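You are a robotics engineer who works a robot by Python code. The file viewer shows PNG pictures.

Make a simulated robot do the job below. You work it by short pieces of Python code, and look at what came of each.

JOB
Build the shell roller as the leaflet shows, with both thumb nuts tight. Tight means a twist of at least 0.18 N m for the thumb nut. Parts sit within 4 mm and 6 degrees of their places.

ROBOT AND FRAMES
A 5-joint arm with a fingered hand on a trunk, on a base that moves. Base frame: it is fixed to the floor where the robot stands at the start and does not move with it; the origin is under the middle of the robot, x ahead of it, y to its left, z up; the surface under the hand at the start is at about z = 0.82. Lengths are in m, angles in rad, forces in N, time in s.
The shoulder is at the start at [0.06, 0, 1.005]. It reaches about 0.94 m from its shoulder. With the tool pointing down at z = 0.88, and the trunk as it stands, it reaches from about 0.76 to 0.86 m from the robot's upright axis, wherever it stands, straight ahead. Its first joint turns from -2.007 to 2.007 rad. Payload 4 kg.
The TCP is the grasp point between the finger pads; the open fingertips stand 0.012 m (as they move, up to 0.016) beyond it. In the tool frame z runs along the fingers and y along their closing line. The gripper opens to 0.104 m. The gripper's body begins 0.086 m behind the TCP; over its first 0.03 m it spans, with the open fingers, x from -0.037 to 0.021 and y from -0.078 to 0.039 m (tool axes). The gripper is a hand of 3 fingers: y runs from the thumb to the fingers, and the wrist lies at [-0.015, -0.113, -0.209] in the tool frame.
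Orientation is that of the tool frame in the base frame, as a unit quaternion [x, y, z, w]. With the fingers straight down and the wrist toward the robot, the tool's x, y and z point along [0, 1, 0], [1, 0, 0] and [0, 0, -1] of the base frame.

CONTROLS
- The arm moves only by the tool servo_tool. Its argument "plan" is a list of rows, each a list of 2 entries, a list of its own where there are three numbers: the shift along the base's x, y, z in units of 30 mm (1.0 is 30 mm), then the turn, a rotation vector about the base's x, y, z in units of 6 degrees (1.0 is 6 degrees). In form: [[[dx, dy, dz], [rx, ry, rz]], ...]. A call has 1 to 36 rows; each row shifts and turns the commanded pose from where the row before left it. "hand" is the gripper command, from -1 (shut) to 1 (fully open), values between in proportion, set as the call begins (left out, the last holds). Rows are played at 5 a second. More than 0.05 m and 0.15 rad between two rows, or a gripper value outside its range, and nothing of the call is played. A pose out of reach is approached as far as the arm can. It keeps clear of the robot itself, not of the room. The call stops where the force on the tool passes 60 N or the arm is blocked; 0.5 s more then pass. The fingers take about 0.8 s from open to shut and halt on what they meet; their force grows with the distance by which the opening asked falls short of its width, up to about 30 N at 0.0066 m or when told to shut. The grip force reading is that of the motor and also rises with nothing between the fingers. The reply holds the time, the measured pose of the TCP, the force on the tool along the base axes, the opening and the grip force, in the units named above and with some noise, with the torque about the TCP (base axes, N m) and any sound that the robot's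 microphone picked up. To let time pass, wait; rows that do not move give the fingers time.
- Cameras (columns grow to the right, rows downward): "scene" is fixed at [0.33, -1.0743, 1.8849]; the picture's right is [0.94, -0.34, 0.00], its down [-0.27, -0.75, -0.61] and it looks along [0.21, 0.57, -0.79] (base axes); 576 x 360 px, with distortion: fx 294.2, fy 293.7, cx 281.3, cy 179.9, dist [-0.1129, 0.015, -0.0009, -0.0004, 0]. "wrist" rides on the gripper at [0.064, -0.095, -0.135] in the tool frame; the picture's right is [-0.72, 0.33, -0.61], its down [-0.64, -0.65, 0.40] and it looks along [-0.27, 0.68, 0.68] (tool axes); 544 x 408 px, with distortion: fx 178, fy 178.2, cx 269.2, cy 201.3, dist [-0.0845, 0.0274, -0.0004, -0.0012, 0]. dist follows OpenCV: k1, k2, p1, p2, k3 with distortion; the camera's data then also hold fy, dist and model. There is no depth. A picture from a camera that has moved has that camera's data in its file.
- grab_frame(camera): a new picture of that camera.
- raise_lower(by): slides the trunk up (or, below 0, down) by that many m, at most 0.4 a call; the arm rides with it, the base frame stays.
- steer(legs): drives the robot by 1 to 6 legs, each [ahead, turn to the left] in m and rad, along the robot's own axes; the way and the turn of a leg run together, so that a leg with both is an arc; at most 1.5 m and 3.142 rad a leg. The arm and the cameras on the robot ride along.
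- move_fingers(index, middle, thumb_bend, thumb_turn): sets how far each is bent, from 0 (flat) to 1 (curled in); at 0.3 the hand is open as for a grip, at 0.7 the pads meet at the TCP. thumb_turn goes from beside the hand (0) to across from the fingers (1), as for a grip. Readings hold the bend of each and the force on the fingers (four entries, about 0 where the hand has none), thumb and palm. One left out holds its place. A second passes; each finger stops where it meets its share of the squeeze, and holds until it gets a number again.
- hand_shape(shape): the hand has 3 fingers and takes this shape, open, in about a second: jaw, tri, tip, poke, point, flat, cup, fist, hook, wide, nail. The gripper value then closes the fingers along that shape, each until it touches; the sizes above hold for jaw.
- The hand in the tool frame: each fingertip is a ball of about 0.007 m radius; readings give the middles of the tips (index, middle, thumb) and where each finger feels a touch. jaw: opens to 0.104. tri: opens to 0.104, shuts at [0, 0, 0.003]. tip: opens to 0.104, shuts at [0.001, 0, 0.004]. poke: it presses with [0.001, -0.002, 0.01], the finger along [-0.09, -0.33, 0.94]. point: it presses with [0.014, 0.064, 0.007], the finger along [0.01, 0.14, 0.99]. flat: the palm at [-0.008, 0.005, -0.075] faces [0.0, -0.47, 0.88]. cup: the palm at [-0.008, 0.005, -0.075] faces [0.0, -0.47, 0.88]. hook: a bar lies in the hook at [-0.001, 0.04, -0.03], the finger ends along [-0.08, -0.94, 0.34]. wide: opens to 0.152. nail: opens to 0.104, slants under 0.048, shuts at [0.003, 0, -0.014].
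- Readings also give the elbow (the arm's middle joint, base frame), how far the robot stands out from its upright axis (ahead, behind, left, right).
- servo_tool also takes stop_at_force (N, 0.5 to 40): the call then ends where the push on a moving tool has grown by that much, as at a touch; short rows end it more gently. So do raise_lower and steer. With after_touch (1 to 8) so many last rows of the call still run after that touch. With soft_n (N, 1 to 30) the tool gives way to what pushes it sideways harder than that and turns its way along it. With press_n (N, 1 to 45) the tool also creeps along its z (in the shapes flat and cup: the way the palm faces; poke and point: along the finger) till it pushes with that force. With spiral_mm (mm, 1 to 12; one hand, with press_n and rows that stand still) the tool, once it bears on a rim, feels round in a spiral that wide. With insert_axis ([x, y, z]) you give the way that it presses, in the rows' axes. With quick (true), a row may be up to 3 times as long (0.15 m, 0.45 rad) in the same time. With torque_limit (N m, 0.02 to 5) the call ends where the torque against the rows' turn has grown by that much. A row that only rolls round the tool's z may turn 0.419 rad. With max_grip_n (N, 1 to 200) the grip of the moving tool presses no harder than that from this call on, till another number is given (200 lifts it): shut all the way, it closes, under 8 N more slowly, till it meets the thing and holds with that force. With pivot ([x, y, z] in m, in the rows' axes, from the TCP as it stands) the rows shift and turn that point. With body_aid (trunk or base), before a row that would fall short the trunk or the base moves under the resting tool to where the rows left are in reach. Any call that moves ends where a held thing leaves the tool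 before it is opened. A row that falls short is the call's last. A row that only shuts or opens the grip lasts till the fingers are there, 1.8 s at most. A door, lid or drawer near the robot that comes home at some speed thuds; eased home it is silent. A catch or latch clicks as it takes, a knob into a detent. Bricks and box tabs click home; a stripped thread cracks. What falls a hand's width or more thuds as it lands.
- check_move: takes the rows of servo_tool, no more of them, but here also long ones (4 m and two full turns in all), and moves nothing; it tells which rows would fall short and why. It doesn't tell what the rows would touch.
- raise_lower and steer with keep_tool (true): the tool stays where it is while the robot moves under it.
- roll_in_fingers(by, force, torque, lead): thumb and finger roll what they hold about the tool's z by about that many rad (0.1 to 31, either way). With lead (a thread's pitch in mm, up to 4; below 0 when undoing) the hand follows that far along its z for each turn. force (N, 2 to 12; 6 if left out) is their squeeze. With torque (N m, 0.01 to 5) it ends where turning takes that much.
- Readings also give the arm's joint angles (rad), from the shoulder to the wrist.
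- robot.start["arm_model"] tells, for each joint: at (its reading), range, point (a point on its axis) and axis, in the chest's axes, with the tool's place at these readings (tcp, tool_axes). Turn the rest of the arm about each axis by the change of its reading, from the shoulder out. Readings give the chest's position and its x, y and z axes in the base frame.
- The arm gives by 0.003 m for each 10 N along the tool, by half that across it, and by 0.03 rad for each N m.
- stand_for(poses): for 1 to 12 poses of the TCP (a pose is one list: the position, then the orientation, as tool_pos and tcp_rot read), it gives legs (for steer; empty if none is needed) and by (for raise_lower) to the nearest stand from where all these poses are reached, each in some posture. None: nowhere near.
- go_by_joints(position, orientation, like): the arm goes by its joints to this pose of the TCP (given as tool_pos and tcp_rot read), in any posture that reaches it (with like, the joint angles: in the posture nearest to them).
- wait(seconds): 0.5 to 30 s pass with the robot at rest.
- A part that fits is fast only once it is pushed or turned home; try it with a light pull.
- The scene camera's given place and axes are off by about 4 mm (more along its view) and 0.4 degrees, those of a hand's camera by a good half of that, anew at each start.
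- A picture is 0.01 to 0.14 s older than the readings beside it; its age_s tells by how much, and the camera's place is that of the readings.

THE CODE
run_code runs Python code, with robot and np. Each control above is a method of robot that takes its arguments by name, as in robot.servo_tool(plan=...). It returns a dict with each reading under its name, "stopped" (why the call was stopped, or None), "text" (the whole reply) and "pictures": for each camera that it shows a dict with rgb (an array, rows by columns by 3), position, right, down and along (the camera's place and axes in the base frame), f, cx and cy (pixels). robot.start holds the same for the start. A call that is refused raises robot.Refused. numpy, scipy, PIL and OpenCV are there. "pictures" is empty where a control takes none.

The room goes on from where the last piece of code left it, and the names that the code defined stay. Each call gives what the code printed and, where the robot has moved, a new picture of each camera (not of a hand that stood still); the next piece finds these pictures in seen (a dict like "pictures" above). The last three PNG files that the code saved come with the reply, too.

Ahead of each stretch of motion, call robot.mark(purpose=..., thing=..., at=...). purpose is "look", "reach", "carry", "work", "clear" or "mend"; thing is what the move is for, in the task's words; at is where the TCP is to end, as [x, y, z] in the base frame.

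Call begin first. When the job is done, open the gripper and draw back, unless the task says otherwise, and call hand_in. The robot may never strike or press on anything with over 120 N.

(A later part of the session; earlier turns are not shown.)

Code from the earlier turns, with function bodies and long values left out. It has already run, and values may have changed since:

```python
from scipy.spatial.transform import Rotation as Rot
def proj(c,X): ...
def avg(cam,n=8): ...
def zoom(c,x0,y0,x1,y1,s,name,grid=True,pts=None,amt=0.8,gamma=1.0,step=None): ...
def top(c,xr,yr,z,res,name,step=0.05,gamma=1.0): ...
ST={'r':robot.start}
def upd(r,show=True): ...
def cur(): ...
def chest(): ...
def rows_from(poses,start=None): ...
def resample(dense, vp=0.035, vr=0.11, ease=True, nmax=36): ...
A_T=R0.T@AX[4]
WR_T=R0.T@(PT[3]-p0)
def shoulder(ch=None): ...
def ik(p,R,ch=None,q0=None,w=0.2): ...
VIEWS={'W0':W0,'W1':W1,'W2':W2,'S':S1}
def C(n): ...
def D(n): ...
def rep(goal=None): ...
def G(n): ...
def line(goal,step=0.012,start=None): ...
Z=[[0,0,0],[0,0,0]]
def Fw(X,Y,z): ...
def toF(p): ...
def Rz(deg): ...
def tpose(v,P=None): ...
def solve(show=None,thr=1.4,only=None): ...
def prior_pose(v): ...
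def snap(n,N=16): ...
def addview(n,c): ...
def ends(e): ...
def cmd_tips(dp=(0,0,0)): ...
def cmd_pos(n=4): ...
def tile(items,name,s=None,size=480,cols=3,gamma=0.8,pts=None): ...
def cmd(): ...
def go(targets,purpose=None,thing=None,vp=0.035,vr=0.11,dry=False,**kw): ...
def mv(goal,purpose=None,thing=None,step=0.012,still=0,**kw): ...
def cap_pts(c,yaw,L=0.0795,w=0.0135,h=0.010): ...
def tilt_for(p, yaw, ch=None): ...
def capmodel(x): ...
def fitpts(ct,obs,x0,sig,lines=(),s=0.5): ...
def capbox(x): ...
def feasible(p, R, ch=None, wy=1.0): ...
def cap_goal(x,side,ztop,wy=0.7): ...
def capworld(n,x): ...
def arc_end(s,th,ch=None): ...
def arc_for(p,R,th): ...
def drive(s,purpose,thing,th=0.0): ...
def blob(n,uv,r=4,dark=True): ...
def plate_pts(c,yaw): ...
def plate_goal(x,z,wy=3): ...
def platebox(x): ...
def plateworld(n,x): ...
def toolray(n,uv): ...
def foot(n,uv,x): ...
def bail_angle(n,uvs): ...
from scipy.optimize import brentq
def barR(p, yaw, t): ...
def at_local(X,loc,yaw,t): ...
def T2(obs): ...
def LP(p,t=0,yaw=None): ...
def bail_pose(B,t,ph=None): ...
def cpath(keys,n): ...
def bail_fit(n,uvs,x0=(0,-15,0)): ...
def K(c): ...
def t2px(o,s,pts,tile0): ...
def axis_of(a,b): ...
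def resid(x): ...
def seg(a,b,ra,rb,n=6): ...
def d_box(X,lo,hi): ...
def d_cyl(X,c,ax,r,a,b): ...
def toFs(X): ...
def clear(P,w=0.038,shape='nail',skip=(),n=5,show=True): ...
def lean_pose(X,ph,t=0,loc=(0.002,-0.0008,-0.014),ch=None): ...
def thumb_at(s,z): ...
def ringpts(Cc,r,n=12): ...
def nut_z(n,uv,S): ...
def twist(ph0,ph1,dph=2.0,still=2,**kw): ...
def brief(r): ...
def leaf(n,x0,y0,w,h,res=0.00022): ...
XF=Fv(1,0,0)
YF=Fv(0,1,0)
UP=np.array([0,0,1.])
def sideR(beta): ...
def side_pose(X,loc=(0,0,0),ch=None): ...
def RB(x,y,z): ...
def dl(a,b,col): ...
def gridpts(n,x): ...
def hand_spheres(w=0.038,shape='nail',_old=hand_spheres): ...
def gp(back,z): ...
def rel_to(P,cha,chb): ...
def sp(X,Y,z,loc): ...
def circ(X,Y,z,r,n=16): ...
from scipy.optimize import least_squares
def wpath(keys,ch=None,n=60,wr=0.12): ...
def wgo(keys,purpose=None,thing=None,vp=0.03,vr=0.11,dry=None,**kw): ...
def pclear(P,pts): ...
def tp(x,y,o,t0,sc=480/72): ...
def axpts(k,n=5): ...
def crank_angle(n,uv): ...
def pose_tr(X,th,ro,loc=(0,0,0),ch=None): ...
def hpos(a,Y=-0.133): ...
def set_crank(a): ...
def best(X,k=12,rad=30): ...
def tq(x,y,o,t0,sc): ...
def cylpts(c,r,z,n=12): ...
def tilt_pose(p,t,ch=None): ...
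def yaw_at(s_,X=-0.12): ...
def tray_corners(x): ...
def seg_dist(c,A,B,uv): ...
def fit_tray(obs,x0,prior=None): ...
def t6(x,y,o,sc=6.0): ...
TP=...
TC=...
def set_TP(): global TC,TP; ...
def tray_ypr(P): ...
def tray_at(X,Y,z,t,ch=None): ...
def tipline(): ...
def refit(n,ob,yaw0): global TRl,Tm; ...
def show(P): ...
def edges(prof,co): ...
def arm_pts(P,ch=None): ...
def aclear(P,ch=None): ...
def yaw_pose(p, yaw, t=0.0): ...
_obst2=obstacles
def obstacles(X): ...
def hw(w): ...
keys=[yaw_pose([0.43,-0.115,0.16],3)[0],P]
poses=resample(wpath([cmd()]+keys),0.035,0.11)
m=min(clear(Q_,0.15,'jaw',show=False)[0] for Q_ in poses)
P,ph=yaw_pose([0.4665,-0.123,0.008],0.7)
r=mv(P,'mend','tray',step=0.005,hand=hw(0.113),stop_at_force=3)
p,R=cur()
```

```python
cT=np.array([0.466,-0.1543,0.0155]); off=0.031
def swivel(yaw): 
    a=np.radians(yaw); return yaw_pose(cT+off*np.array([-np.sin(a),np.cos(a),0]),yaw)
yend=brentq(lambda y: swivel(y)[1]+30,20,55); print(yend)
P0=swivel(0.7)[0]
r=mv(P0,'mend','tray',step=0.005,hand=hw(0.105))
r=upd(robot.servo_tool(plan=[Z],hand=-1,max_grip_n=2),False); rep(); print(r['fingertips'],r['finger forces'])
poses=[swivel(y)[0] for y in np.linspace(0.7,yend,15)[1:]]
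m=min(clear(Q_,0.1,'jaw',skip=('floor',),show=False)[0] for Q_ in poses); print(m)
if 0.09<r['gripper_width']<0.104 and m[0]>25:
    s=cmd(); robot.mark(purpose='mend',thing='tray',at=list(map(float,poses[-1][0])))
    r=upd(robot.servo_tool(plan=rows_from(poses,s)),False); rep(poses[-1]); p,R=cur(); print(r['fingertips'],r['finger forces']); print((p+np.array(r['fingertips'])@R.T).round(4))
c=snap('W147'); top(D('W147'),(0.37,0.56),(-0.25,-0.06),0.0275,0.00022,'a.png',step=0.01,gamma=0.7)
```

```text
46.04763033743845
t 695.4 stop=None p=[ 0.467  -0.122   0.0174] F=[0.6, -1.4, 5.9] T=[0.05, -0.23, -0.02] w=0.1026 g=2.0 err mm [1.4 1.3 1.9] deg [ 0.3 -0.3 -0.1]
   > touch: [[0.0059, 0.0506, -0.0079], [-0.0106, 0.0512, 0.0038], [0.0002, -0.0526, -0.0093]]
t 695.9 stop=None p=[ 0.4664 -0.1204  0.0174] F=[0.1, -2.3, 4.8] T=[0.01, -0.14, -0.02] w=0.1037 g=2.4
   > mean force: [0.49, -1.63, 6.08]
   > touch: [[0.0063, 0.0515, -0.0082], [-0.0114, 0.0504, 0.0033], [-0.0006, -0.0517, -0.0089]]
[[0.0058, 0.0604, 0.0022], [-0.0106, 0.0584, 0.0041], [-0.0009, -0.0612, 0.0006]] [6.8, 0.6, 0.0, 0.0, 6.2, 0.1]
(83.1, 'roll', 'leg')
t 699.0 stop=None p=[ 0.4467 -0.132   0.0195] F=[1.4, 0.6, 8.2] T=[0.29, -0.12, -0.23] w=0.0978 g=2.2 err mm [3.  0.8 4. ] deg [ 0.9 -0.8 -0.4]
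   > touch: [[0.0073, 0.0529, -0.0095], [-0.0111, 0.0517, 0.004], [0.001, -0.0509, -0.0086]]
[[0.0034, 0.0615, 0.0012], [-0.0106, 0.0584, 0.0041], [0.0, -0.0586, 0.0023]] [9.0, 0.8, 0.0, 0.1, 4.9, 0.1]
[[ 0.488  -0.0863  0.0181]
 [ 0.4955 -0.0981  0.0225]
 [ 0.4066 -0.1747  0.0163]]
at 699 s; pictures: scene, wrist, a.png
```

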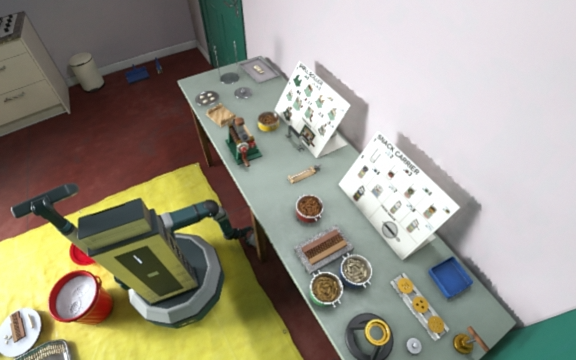

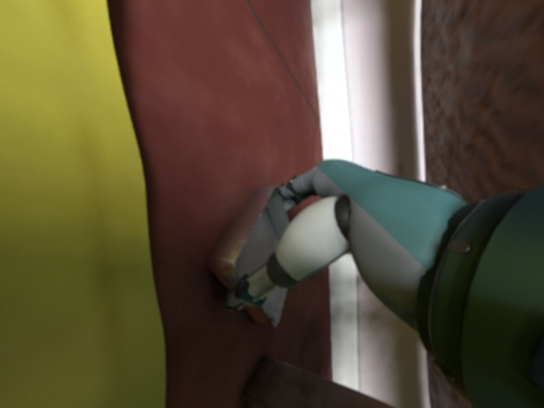

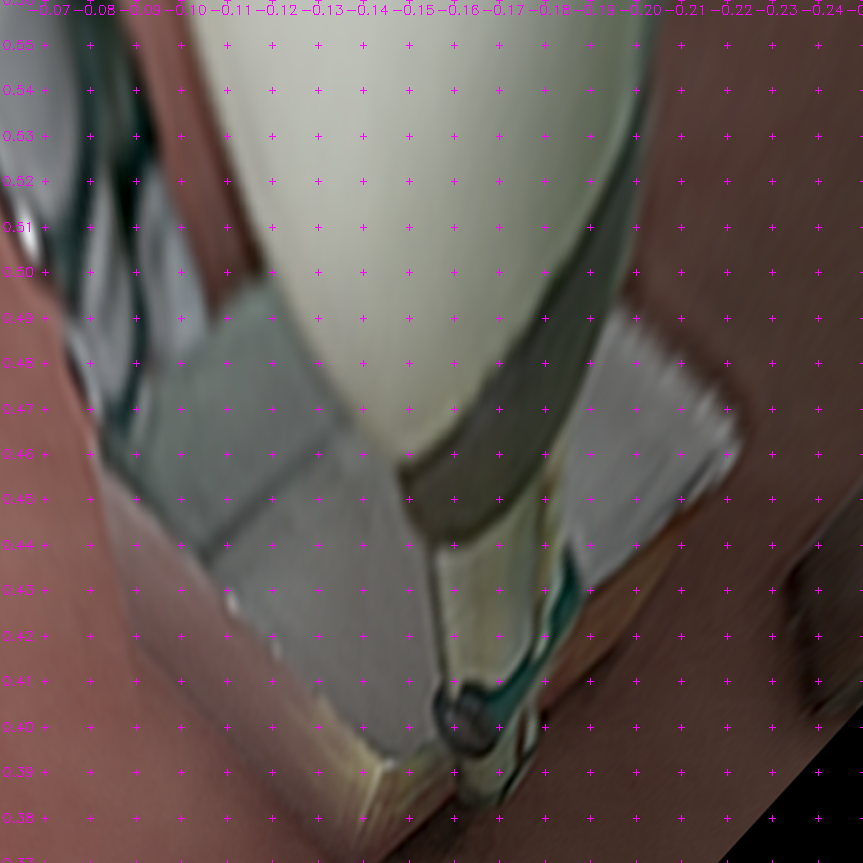

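```python
P,ph=yaw_pose([0.4452,-0.1335,0.0152],41.5); print(ph)
robot.mark(purpose='mend',thing='tray',at=list(map(float,P[0])))
s=cmd(); r=upd(robot.servo_tool(plan=[Z]+rows_from(line(P,0.005,s),s),hand=hw(0.113)),False); rep(P)
p,R=cur(); print(r['finger forces'],(p+np.array(r['fingertips'])@R.T).round(4))
c=snap('W148'); top(D('W148'),(0.37,0.56),(-0.25,-0.06),0.0275,0.00022,'a.png',step=0.01,gamma=0.7)
```

```text
-25.257091122141464
t 701.9 stop=None p=[ 0.4459 -0.134   0.0158] F=[-0.7, -0.1, 0.3] T=[0.01, -0.05, 0.0] w=0.1137 g=0.2 err mm [ 0.7 -0.5  0.6] deg [-0.7  0.5  0.6]
[0.0, 0.1, 0.0, 0.0, 0.1, 0.0] [[ 0.4901 -0.0874  0.013 ]
 [ 0.5002 -0.1003  0.0183]
 [ 0.3979 -0.1763  0.0179]]
at 702 s; pictures: scene, wrist, a.png
```

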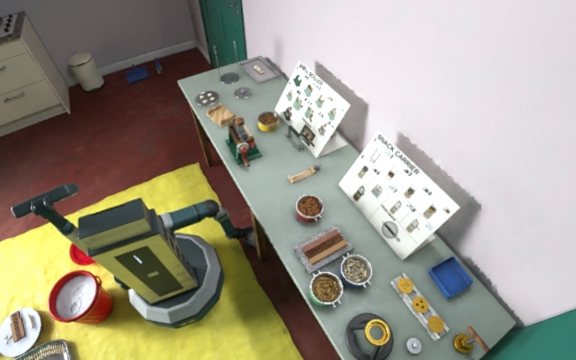

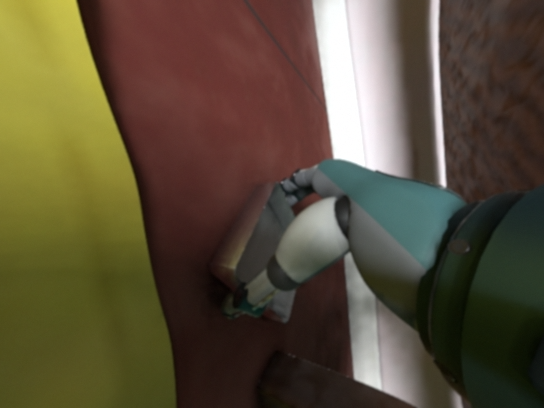

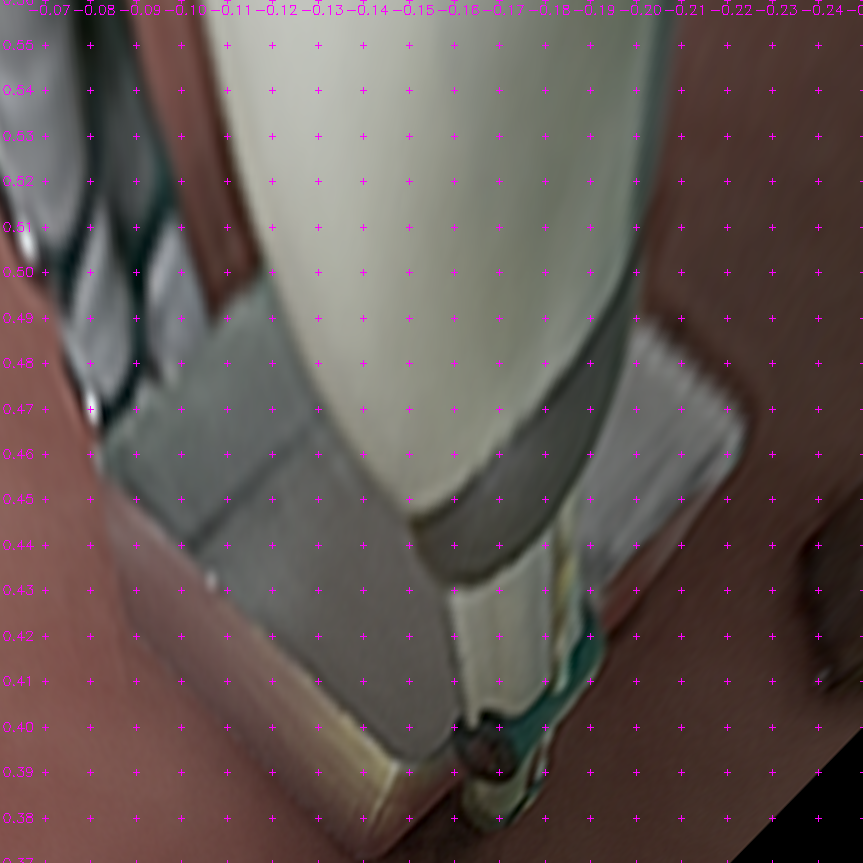

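```python
r=upd(robot.servo_tool(plan=[Z],hand=-1,max_grip_n=12),False); rep(); p,R=cur(); print(r['fingertips'],r['finger forces'])
c=snap('W149',8)
P1=yaw_pose(cmd()[0]+[-0.004,0.002,0.035],42)[0]; P1=feasible(P1[0],R) if False else P1
r=mv(P1,'mend','tray',step=0.009,still=2); print(r['fingertips'],r['finger forces'])
c=snap('W150'); p,R=cur()
tile([('W149',tpose('W149')[0],65),('W150',tpose('W150')[0],65)],'a.png',cols=2,size=780,gamma=0.6)
```

```text
t 702.8 stop=None p=[ 0.4461 -0.1344  0.016 ] F=[0.9, 0.7, 3.0] T=[0.12, -0.04, 0.01] w=0.1043 g=2.6
   > mean force: [0.36, 0.55, 1.31]
   > touch: [[0.0085, 0.0484, -0.0149], [-0.0107, 0.0493, 0.0039], [0.0007, -0.0552, -0.0106]]
[[0.0064, 0.0635, 0.0006], [-0.0109, 0.0547, 0.0038], [0.0002, -0.0628, 0.0]] [4.3, 0.9, 0.0, 0.0, 3.2, 0.0]
t 704.1 stop=None p=[ 0.4425 -0.1322  0.051 ] F=[0.2, -0.8, 0.2] T=[0.0, 0.04, -0.02] w=0.0959 g=12.2 err mm [ 1.  -0.1  0.7] deg [-0.3  0.7  0.2]
   > mean force: [0.19, 0.31, -0.71]
   > touch: [[0.008, 0.0486, -0.0129], [-0.0106, 0.0502, 0.0044], [0.0018, -0.0523, -0.0084]]
[[0.0055, 0.0605, 0.0009], [-0.0109, 0.0547, 0.0038], [0.001, -0.0601, 0.0005]] [17.0, 4.9, 0.0, 0.1, 22.0, 0.0]
at 704 s; pictures: scene, wrist, a.png
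```

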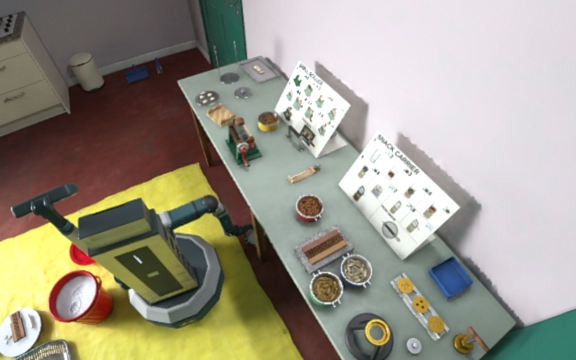

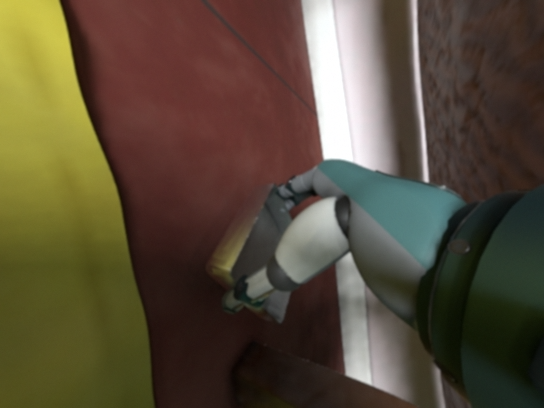

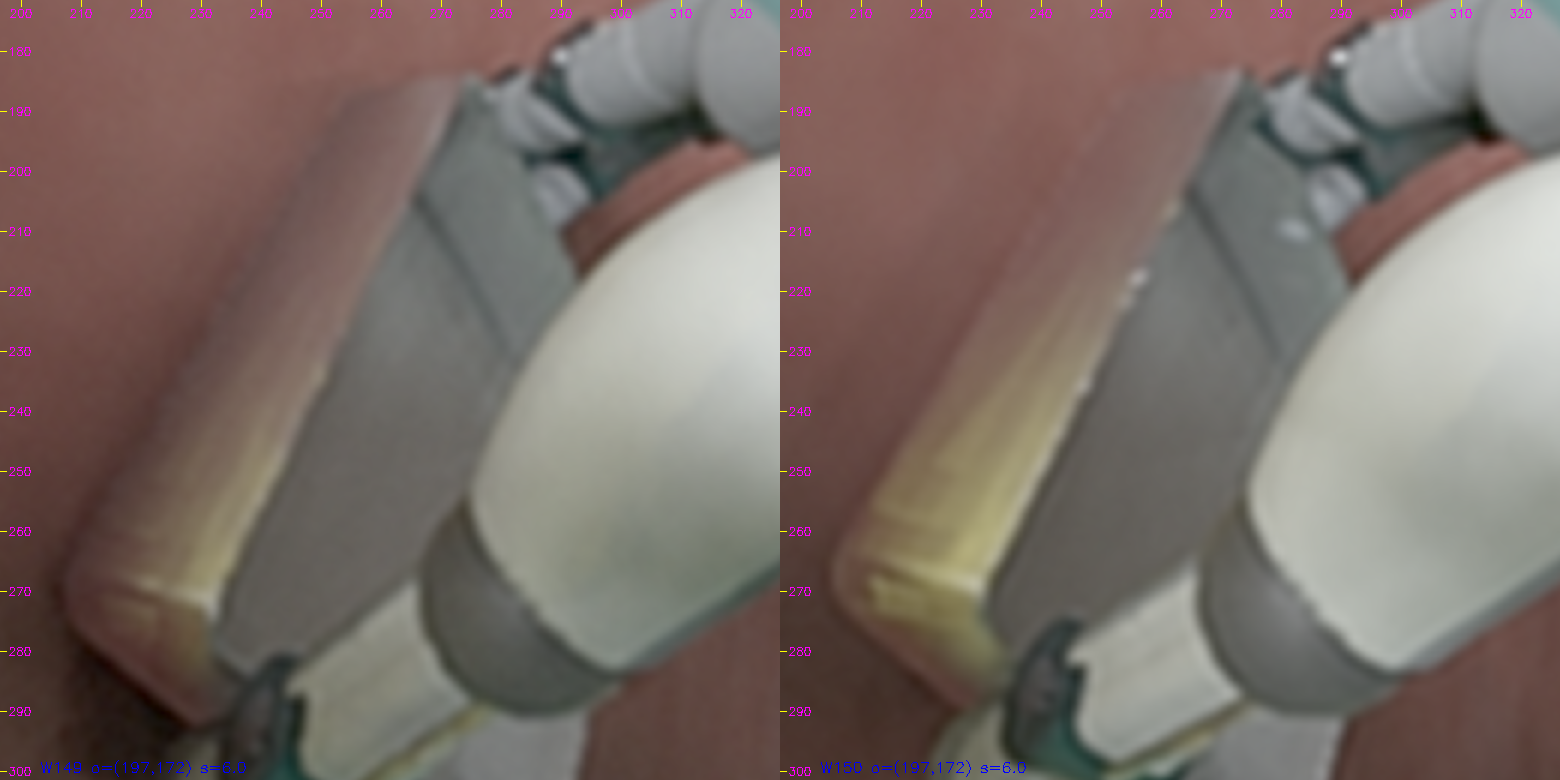

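```python
zoom(D('W150'),195,175,315,335,6,'a.png',amt=0,gamma=0.6)
zoom(D('W149'),195,175,315,335,6,'b.png',amt=0,gamma=0.6)
```

```text
at 704 s; pictures: a.png, b.png
```

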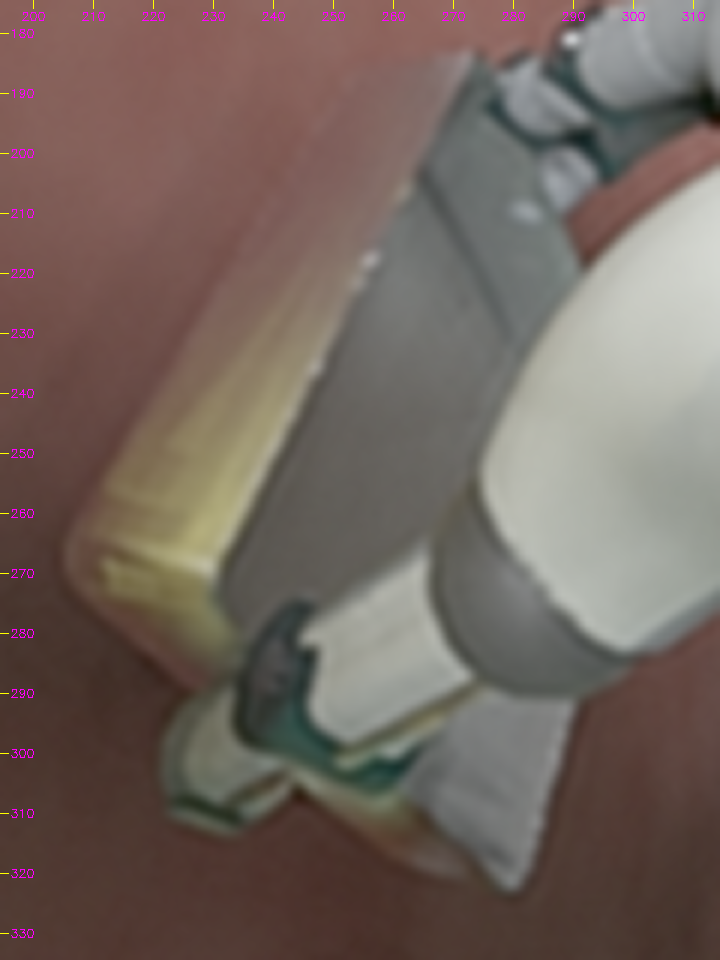

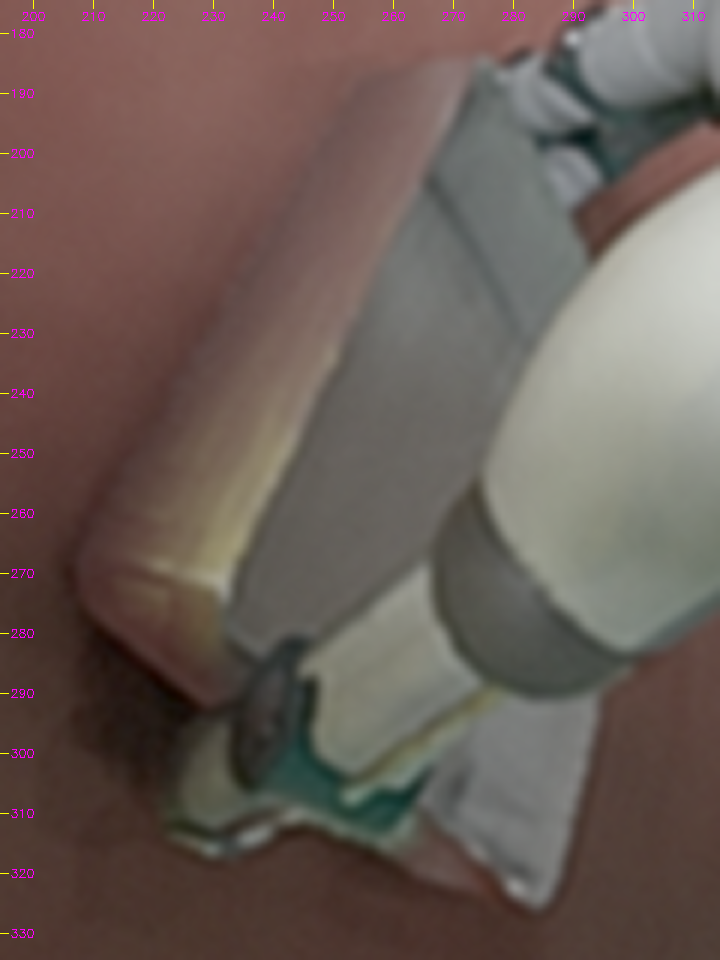

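```python
TLn,TWd,THt=0.107,0.1005,0.026
o=(195,175)
ob9=[('W149','F',t6(455,118,o)),('W149','F',t6(334,365,o)),('W149','F',t6(240,545,o)),('W149','L',t6(530,148,o)),('W149','L',t6(580,250,o)),('W149','R',t6(440,825,o)),('W149','R',t6(510,895,o)),('W149','B',t6(596,720,o)),('W149','B',t6(562,865,o))]
ob0=[('W150','F',t6(448,112,o)),('W150','F',t6(370,260,o)),('W150','F',t6(314,370,o)),('W150','F',t6(228,540,o)),('W150','L',t6(520,150,o)),('W150','L',t6(572,248,o)),('W150','R',t6(425,810,o)),('W150','R',t6(490,875,o)),('W150','B',t6(570,725,o)),('W150','B',t6(535,845,o))]
for n,ob in (('W149',ob9),('W150',ob0)):
    p,R=tpose(n); x0=np.r_[p+np.array([-0.018,0.019,0.012]),0,0,np.radians(-46)]
    x,res=fit_tray(ob,x0,lambda x:[(x[2]-x0[2])/0.003]); Rt=Rot.from_rotvec(x[3:]).as_matrix()
    print(n,x[:3],Rot.from_matrix(Rt).as_euler('ZYX',degrees=True).round(1),res,R.T@(x[:3]-p),'hand yaw',np.degrees(np.arctan2(R[1,1],R[0,1])))
    Tm=R.T@(x[:3]-p); TRl=R.T@Rt; set_TP()
    print('  touches in tray coords',((np.array(C(n)['st']['touch'] if 'st' in C(n) else VIEWS[n]['st']['touch'])-Tm)@TRl).round(4))
```

```text
W149 [ 0.4239 -0.1155  0.0274] [-47.8  -0.1  -1.2] [ 0.1 -0.3  0.2 -0.3  0.3 -0.1  0.  -0.  -0.  -0.2] [ 0.0208 -0.004  -0.0224] hand yaw 42.04725980561631
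  touches in tray coords [[ 0.0145  0.0524 -0.0008]
 [ 0.0399  0.0533 -0.0096]
 [ 0.023  -0.0512 -0.0026]]
W150 [ 0.4206 -0.113   0.0608] [-46.7   1.7  -0.8] [-0.4  0.1  0.1  0.1 -0.9  0.5 -0.1 -0.1  0.3 -0.4 -0.9] [ 0.022  -0.003  -0.0208] hand yaw 42.26698015900462
  touches in tray coords [[ 0.017   0.0513 -0.0005]
 [ 0.0414  0.0525 -0.0075]
 [ 0.0228 -0.0497 -0.002 ]]
at 704 s; pictures: none, as the robot has not moved
```

```python
RF=np.c_[XF,YF,UP]
def tray_pose(X,Y,z,yaw=0.0,ch=None,frame=True):
    # near-rim middle at the given place, tray yaw given (deg, in F), pitch as the arm needs
    tgt=Fw(X,Y,z) if frame else np.array([X,Y,z]); s=shoulder(ch)
    def mk(pt):
        R=RF@Rot.from_euler('ZYX',[yaw,pt,0],degrees=True).as_matrix()@TRl.T; return tgt-R@Tm,R
    def g(pt):
        p,R=mk(pt); w=p+R@WR_T-s; a=R@A_T; return w[0]*a[1]-w[1]*a[0]
    pt=brentq(g,-35,35); return mk(pt),pt
c2=chest()
def obj(a):
    ch=arc_end(a[0],a[1],c2); ch[2]+=0.4; P,pt=tray_pose(-0.103,0,0.857,0,ch); return [pt-0.3,(np.linalg.norm((P[0]-shoulder(ch))[:2])-0.66)*100]
sol=least_squares(obj,[-0.4,0.6]).x; S3=arc_end(*sol,c2); S3u=S3.copy(); S3u[2]+=0.4; print(sol,S3,np.degrees(S3[3]),shoulder(S3))
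for X in (-0.23,-0.18,-0.14,-0.103):
    P,pt=tray_pose(X,0,0.862,0,S3u); print(X,round(pt,1),ik(*P,ch=S3u,q0=np.array([1.3,0.5,1.8,0,-0.8]))[:2],clear(P,0.102,'jaw',show=False)[:2],pclear(P,TP),aclear(P,S3u))
P0=cur()
for d_ in (0,0.06,0.1):
    Pq=(P0[0]+np.array([-d_*0.98,-d_*0.17,0.06]),P0[1])
    out=[]
    for f in np.linspace(0,1,7):
        ch=arc_end(sol[0]*f,sol[1]*f,c2); P=rel_to(Pq,c2,ch); out.append((min(clear(P,0.102,'jaw',skip=('floor',),show=False)[0][0],min(d for d,k in pclear(P,TP) if k!='floor')),aclear(P,ch)[0]))
    T_=P[0]+TP@P[1].T; print(d_,out,P[0],'max u',(T_@[0.987,0.162,0]).max())
```

```text
[-0.4839  1.0619] [ 0.1758 -0.6788  0.61    2.6939] 154.34971021881407 [ 0.1217 -0.6528  0.608 ]
-0.23 10.2 (array([ 1.3947,  0.5312,  1.8404,  0.0692, -0.4657]), np.float64(2.640895960100272e-06)) [(69.9, 'middle', 'table'), (84.1, 'index', 'table')] [(12.1, 'table'), (40.8, 'apron')] (180, 'wall')
-0.18 6.4 (array([ 1.465 ,  0.5691,  1.7804,  0.0642, -0.5586]), np.float64(3.2165301096698746e-06)) [(28.8, 'middle', 'table'), (36.7, 'index', 'table')] [(2.3, 'table'), (13.5, 'base')] (147, 'wall')
-0.14 3.2 (array([ 1.5178,  0.6048,  1.7245,  0.0593, -0.6301]), np.float64(3.6245512896388566e-06)) [(16.9, 'index', 'table'), (20.0, 'thumb', 'table')] [(-0.0, 'base'), (2.7, 'wall')] (122, 'wall')
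-0.103 0.3 (array([ 1.5639,  0.6419,  1.6664,  0.0542, -0.694 ]), np.float64(3.955561349354598e-06)) [(-0.7, 'middle', 'wall'), (11.6, 'thumb', 'wall')] [(2.7, 'wall'), (5.4, 'base')] (100, 'wall')
0 [(38.6, 101), (54.1, 115), (68.2, 120), (80.5, 124), (90.6, 127), (100.0, 129), (108.9, 130)] [ 0.2883 -0.1412  0.111 ] max u 0.34387307786301424
0.06 [(45.3, 101), (52.4, 122), (59.3, 138), (65.7, 149), (71.7, 156), (77.2, 157), (82.1, 154)] [ 0.2685 -0.1975  0.111 ] max u 0.3152640730119815
0.1 [(67.6, 101), (73.8, 122), (78.8, 138), (82.4, 150), (84.0, 157), (84.9, 159), (85.3, 156)] [ 0.2554 -0.235   0.111 ] max u 0.296191403111293
at 704 s; pictures: none, as the robot has not moved
```

```python
def keep_pose(p,R0,ch=None):
    # same wrist angles as R0 (tray stays level), yaw follows the arm
    s=shoulder(ch); p=np.array(p,float)
    def g(a):
        R=Rz(a)@R0; w=p+R@WR_T-s; b=R@A_T; return w[0]*b[1]-w[1]*b[0]
    return p,Rz(brentq(g,-45,45))@R0
P0=cur(); Pq=keep_pose(P0[0]+np.array([-0.075,-0.013,0.07]),P0[1])
poses=resample(wpath([cmd(),Pq]),0.02,0.1); txt=robot.check_move(plan=rows_from(poses,cmd()))['text']; print(txt[:100])
out=[]
for f in np.linspace(0,1,9):
    ch=arc_end(sol[0]*f,sol[1]*f,c2); P=rel_to(Pq,c2,ch); out.append(min(clear(P,0.102,'jaw',skip=('floor',),show=False)[0][0],min(d for d,k in pclear(P,TP) if k!='floor'),aclear(P,ch)[0]))
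print(out)
if txt.startswith('every') and min(out)>30:
    r=wgo([Pq],'mend','tray',vp=0.02); print(r['fingertips'],r['finger forces'])
    if r['finger forces'][4]>10:
        r=drive(sol[0],'mend','tray',sol[1]); print(r['fingertips'],r['finger forces'])
        c=snap('W151'); p,R=tpose('W151')
        zoom(D('W151'),195,175,315,335,6,'a.png',amt=0,gamma=0.6,pts=proj(C('W151'),p+TC@R.T))
```

```text
every row is in reach
fingertips at the last pose, as now bent (base frame): [[0.409, -0.101, 0.117]
[54.7, 59.4, 63.2, 66.8, 70.2, 73.4, 76.2, 78.8, 81.1]
t 705.9 stop=None p=[ 0.3692 -0.1465  0.1212] F=[0.8, -0.6, -0.4] T=[0.01, 0.01, 0.01] w=0.0958 g=12.6 err mm [ 1.7 -1.3  0.2] deg [ 0.3 -0.1 -0.2]
   > touch: [[0.0083, 0.0497, -0.0126], [-0.0105, 0.0503, 0.0034], [0.0017, -0.054, -0.0076]]
[[0.0058, 0.0604, 0.0024], [-0.0109, 0.0547, 0.0038], [0.0003, -0.0604, 0.0006]] [16.8, 4.4, 0.1, 0.1, 21.1, 0.0]
t 709.4 stop=None p=[ 0.2678 -0.2208  0.1209] F=[0.0, -0.4, -2.1] T=[-0.01, 0.03, 0.01] w=0.0961 g=11.5
   > touch: [[0.0072, 0.0479, -0.0118], [-0.0117, 0.0501, 0.0038], [0.0027, -0.0542, -0.0083]]
   > cut short: leg 1
chest [ 0.1779 -0.6861  0.6101  2.6876] planned [ 0.1757 -0.6787  0.61    2.6939]
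[[0.0058, 0.0604, 0.0024], [-0.0109, 0.0547, 0.0038], [0.0003, -0.0604, 0.0006]] [14.6, 4.5, 0.1, 0.1, 18.8, 0.0]
at 709 s; pictures: scene, wrist, a.png
```

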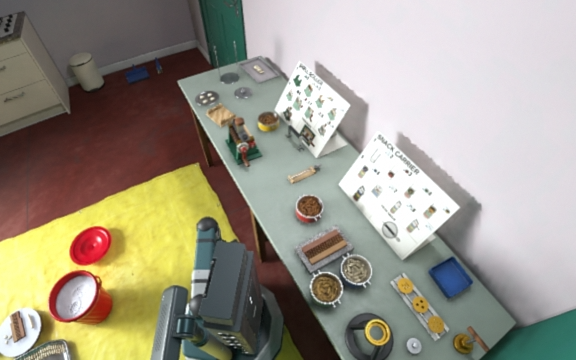

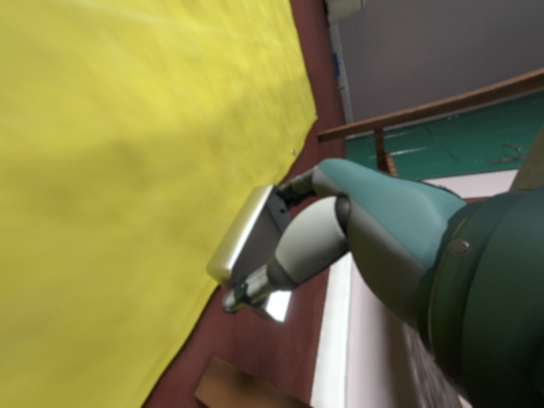

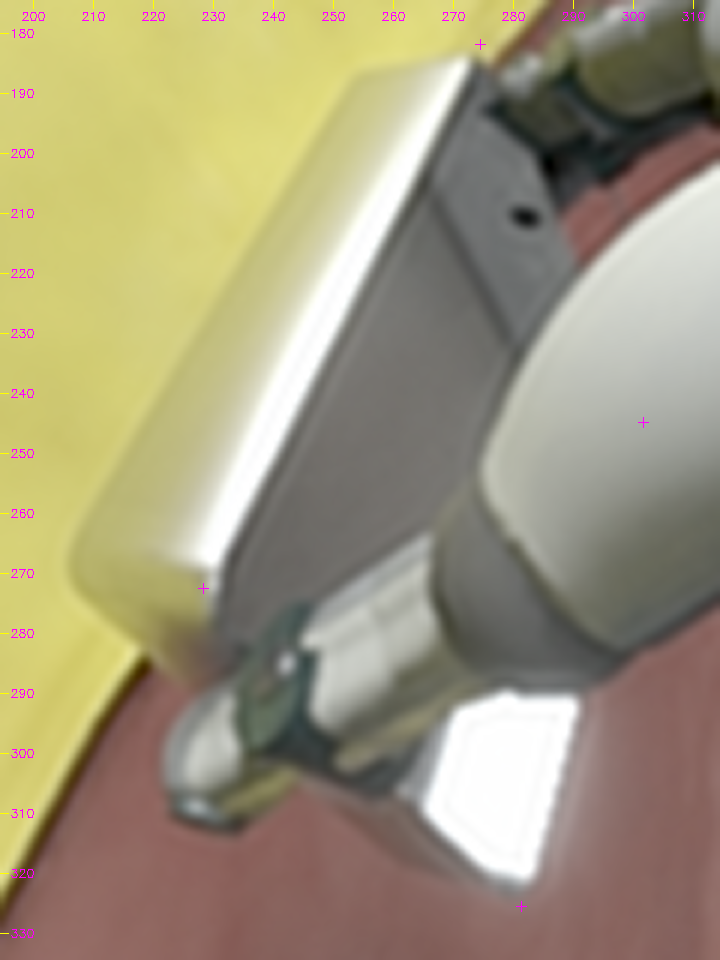

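```python
print(ST['r']['text'])
addview('S15',avg('scene',16)); c=C('S15'); ch=chest()
def chpts(ch,z,L):
    return np.array([[ch[0]+a*np.cos(ch[3])-b*np.sin(ch[3]),ch[1]+a*np.sin(ch[3])+b*np.cos(ch[3]),z] for a,b in L])
edge=np.array([[0.987*0.357-0.162*v,0.162*0.357+0.987*v,0.822] for v in np.linspace(-1.1,-0.4,8)])
zoom(c,140,200,360,360,5,'a.png',gamma=0.7,pts=proj(c,edge))
zoom(C('S14'),0,60,240,340,4,'b.png',gamma=0.7)
```

```text
t: 709.4
tool_pos: [0.2678, -0.2208, 0.1209]
tcp_rot: [-0.111, 0.969, 0.021, 0.219]
wrist_force: [0.0, -0.4, -2.1]
torque: [-0.01, 0.03, 0.01]
gripper_width: 0.0961
gripper_force: 11.5
shape: wide
bend: [0.28, 0.33, 0.36, 0.97]
finger forces: [14.6, 4.5, 0.1, 0.1, 18.8, 0.0]
fingertips: [[0.0058, 0.0604, 0.0024], [-0.0109, 0.0547, 0.0038], [0.0003, -0.0604, 0.0006]]
touch: [[0.0072, 0.0479, -0.0118], [-0.0117, 0.0501, 0.0038], [0.0027, -0.0542, -0.0083]]
joint angles: [1.412, 1.274, 0.0, 1.993, 0.0, -0.883, -0.674]
elbow: [0.2206, -0.3419, 0.6721]
trunk travel left (down, up): [-0.121, 0.869]
robot x, y, heading: [0.1775, -0.6907, 2.685]
stands out: [0.286, 0.286, 0.326, 0.524]
chest position: [0.1779, -0.6861, 0.6101]
chest axes: [[-0.8987, 0.4386, 0.0], [-0.4386, -0.8987, 0.0001], [0.0001, 0.0001, 1.0]]
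cut short: leg 1
at 709 s; pictures: a.png, b.png
```

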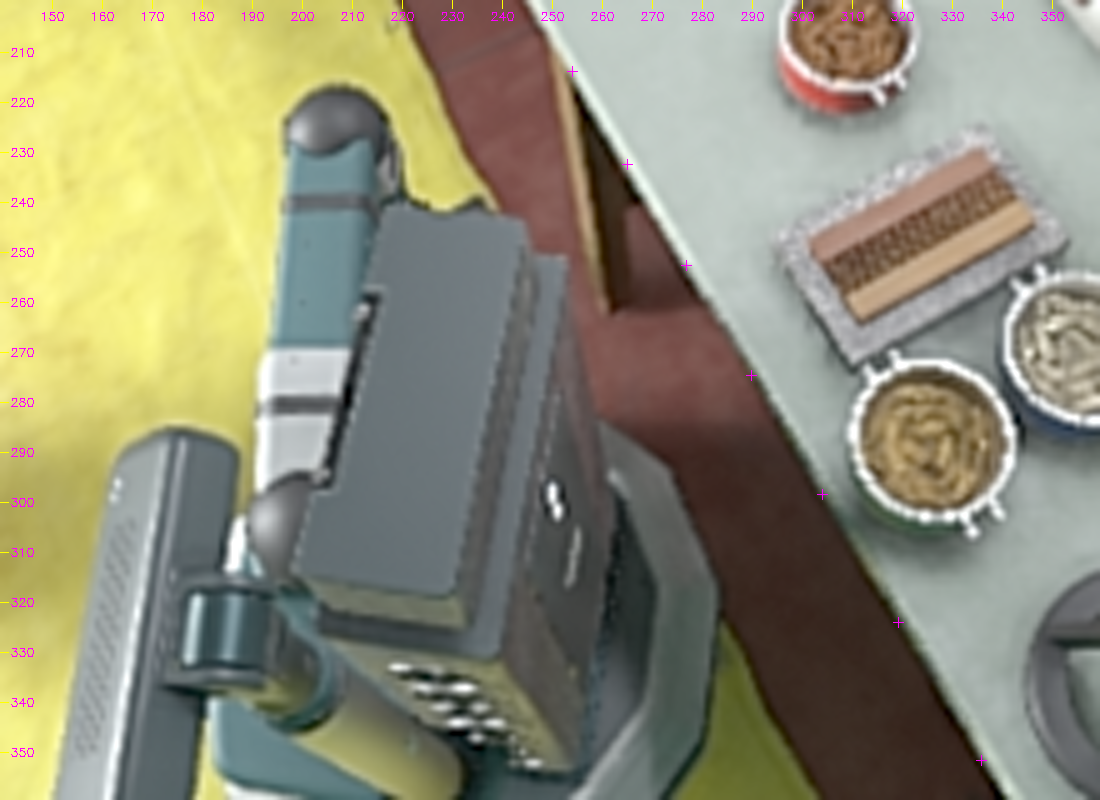

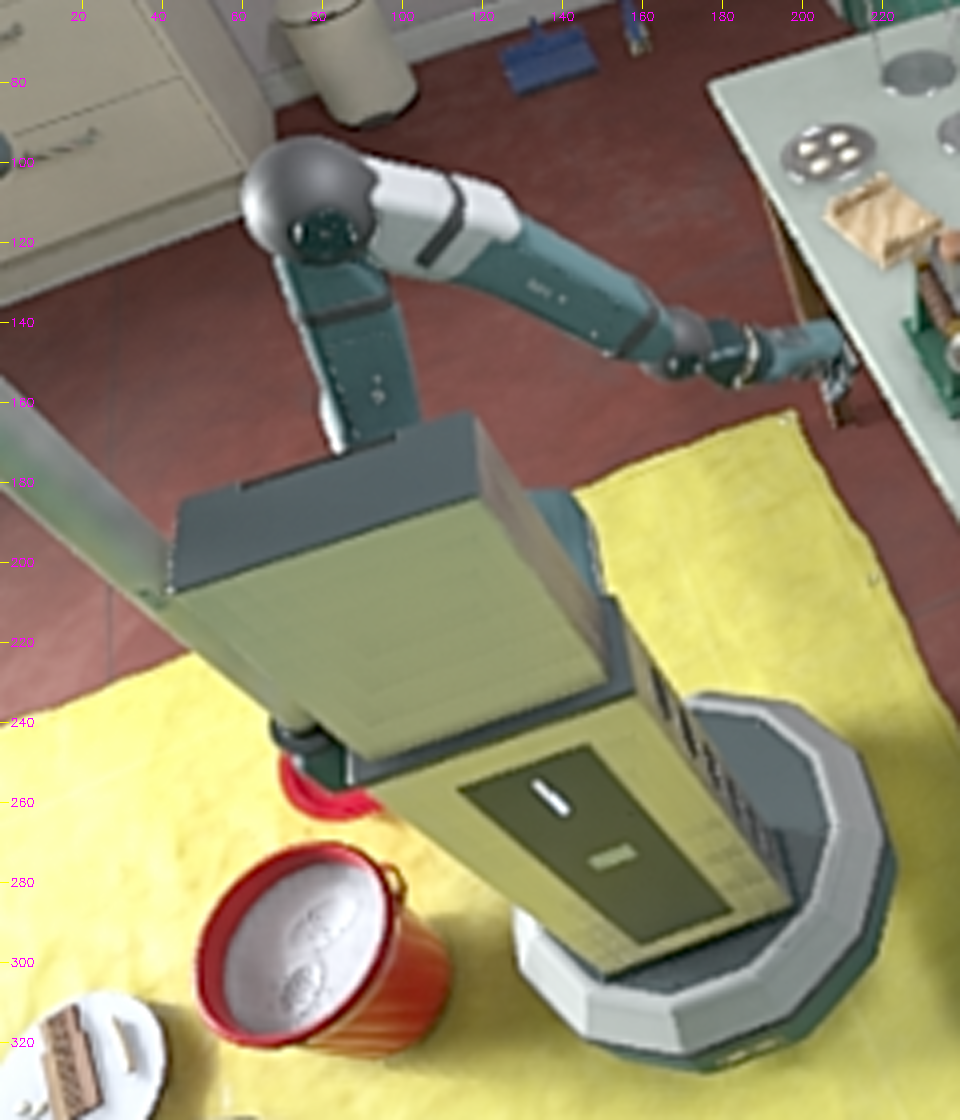

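```python
p,R=cur(); chu=chest(); chu[2]+=0.4
m=[min(clear((p+[0,0,dz],R),0.102,'jaw',show=False)[0],pclear((p+[0,0,dz],R),TP)[0]) for dz in np.linspace(0,0.4,9)]; print(min(m))
for X in (-0.25,-0.18,-0.103):
    P,pt=tray_pose(X,0,0.862,0,chu); print(X,round(pt,1),ik(*P,ch=chu,q0=np.array([1.3,0.5,1.8,0,-0.8]))[:2])
if min(m)[0]>30:
    robot.mark(purpose='carry',thing='tray',at=list(map(float,p+[0,0,0.4])))
    r=upd(robot.raise_lower(by=0.4),False); rep(); print(r['fingertips'],r['finger forces'],chest())
    p,R=cur()
    Pe,pt=tray_pose(-0.178,0,0.876,0); print(pt)
    k1=keep_pose([0.268,-0.185,0.80],R); k2=keep_pose([0.285,-0.135,0.885],R)
    keys=[k1,k2,Pe]
    poses=resample(wpath([cmd()]+keys),0.025,0.1)
    for P in poses: print(P[0].round(3),tray_ypr(P),clear(P,0.102,'jaw',show=False)[0],pclear(P,TP)[0],aclear(P))
    print(robot.check_move(plan=rows_from(poses,cmd()))['text'][:100])
```

```text
(74.6, 'leg')
-0.25 12.0 (array([ 1.3529,  0.533 ,  1.8356,  0.0837, -0.4195]), np.float64(2.2367001929117564e-06))
-0.18 6.7 (array([ 1.4519,  0.5836,  1.7543,  0.0787, -0.5496]), np.float64(3.044267541501383e-06))
-0.103 0.8 (array([ 1.5504,  0.656 ,  1.6396,  0.0712, -0.684 ]), np.float64(3.772607938453759e-06))
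t 715.1 stop=None p=[ 0.2675 -0.2193  0.5221] F=[-0.6, -0.4, -0.8] T=[0.0, 0.05, 0.03] w=0.0963 g=12.1
   > touch: [[0.0067, 0.0492, -0.012], [-0.0114, 0.0496, 0.0034], [0.0025, -0.0542, -0.0085]]
[[0.0055, 0.0606, 0.002], [-0.0109, 0.0547, 0.0038], [0.0003, -0.0604, 0.0006]] [13.3, 4.6, 0.0, 0.0, 18.0, 0.0] [ 0.178  -0.6875  1.0101  2.6879]
6.637150123378254
[ 0.269 -0.221  0.533] [ 7.5  1.6 -0.6] (139.5, 'thumb', 'leg') (73.8, 'leg') (136, 'table')
[ 0.269 -0.22   0.552] [ 7.5  1.6 -0.6] (139.5, 'thumb', 'leg') (74.0, 'leg') (137, 'table')
[ 0.268 -0.219  0.577] [ 7.6  1.6 -0.6] (139.5, 'thumb', 'leg') (74.4, 'leg') (136, 'table')
[ 0.268 -0.217  0.601] [ 7.7  1.6 -0.6] (139.5, 'thumb', 'leg') (74.9, 'leg') (136, 'table')
[ 0.268 -0.215  0.625] [ 7.7  1.6 -0.6] (132.5, 'roll', 'table') (75.5, 'leg') (136, 'table')
[ 0.268 -0.213  0.649] [ 7.8  1.6 -0.6] (127.7, 'roll', 'table') (66.8, 'apron') (136, 'table')
[ 0.268 -0.21   0.673] [ 7.9  1.6 -0.6] (126.2, 'roll', 'table') (61.9, 'apron') (140, 'table')
[ 0.268 -0.207  0.697] [ 8.1  1.6 -0.6] (125.6, 'roll', 'table') (61.3, 'apron') (146, 'table')
[ 0.268 -0.203  0.721] [ 8.2  1.6 -0.6] (124.0, 'middle', 'table') (60.6, 'apron') (155, 'table')
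[ 0.268 -0.198  0.745] [ 8.4  1.6 -0.6] (115.4, 'middle', 'table') (50.2, 'table') (166, 'table')
[ 0.268 -0.193  0.769] [ 8.5  1.6 -0.6] (110.3, 'middle', 'table') (41.0, 'table') (178, 'table')
[ 0.268 -0.187  0.792] [ 8.7  1.6 -0.6] (109.1, 'middle', 'table') (39.7, 'table') (192, 'table')
[ 0.268 -0.18   0.816] [ 8.9  1.6 -0.6] (107.7, 'middle', 'table') (38.0, 'table') (207, 'table')
[ 0.271 -0.172  0.838] [ 8.9  1.6 -0.6] (105.3, 'thumb', 'table') (35.2, 'table') (221, 'table')
[ 0.274 -0.161  0.86 ] [ 8.8  1.6 -0.6] (105.1, 'thumb', 'table') (35.5, 'table') (235, 'table')
[ 0.28  -0.147  0.879] [ 8.7  1.6 -0.6] (105.8, 'thumb', 'table') (44.0, 'table') (233, 'wg')
[ 0.289 -0.127  0.885] [ 8.1  1.7 -0.6] (98.5, 'thumb', 'table') (44.8, 'table') (221, 'wg')
[ 0.303 -0.107  0.883] [ 6.   2.9 -0.4] (82.9, 'middle', 'table') (39.2, 'table') (202, 'wall')
[ 0.319 -0.089  0.877] [ 3.3  4.6 -0.2] (64.3, 'middle', 'table') (31.4, 'table') (181, 'wall')
[ 0.331 -0.076  0.87 ] [ 1.2  5.9 -0.1] (48.6, 'middle', 'table') (22.0, 'table') (163, 'wall')
[ 0.337 -0.069  0.864] [-0.   6.6 -0. ] (39.7, 'middle', 'table') (14.1, 'base') (153, 'wall')
every row is in reach
fingertips at the last pose, as now bent (base frame): [[0.327, -0.009, 0.861]
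at 715 s; pictures: scene, wrist
```

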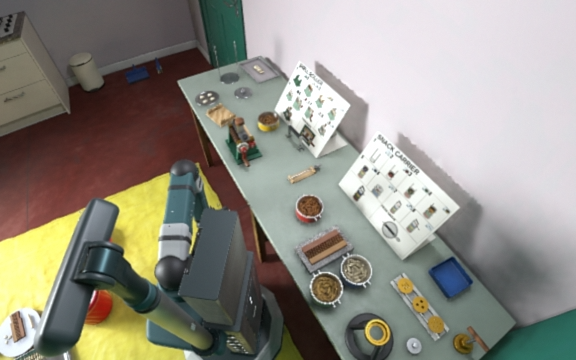

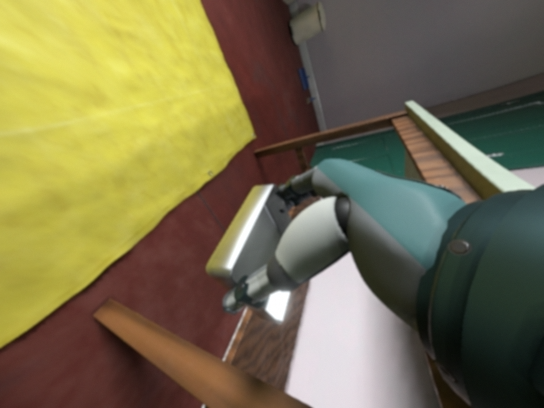

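```python
r=wgo(keys,'carry','tray',vp=0.025); print(r['fingertips'],r['finger forces'])
c=snap('W152'); p,R=tpose('W152'); print(toF(p+R@Tm),tray_ypr((p,R)))
WP=np.array([Fw(-0.055,0.054,0.83),Fw(-0.055,-0.054,0.83),Fw(-0.055,-0.0685,0.83),Fw(-0.055,0.0685,0.83),Fw(-0.063,0.089,0.83),Fw(-0.063,-0.089,0.83),Fw(-0.042,0.054,0.925),Fw(-0.042,-0.054,0.925)])
zoom(D('W152'),195,165,365,345,6,'a.png',amt=0,gamma=0.8,pts=proj(C('W152'),np.r_[p+TC@R.T,WP]))
addview('S16',avg('scene',16)); c=C('S16'); u,v=proj(c,p)[0].astype(int); zoom(c,u-20,v-30,u+50,v+30,13,'b.png',pts=proj(c,np.r_[p+TC@R.T,WP]))
```

```text
t 720.4 stop=None p=[ 0.3388 -0.0691  0.8651] F=[0.1, -0.5, -0.3] T=[-0.02, 0.03, -0.02] w=0.0967 g=11.8 err mm [1.4 0.1 0.9] deg [ 0.  -0.  -0.2]
   > touch: [[0.0067, 0.0502, -0.0068], [-0.0107, 0.0503, 0.0049], [0.0013, -0.0518, -0.008]]
[[0.0061, 0.059, 0.003], [-0.0104, 0.0556, 0.0047], [0.0004, -0.0589, 0.0005]] [8.1, 6.7, 0.1, 0.0, 14.6, 0.1]
[-0.1772  0.0001  0.8766] [-0.1  6.7  0.1]
at 720 s; pictures: scene, wrist, a.png, b.png
```

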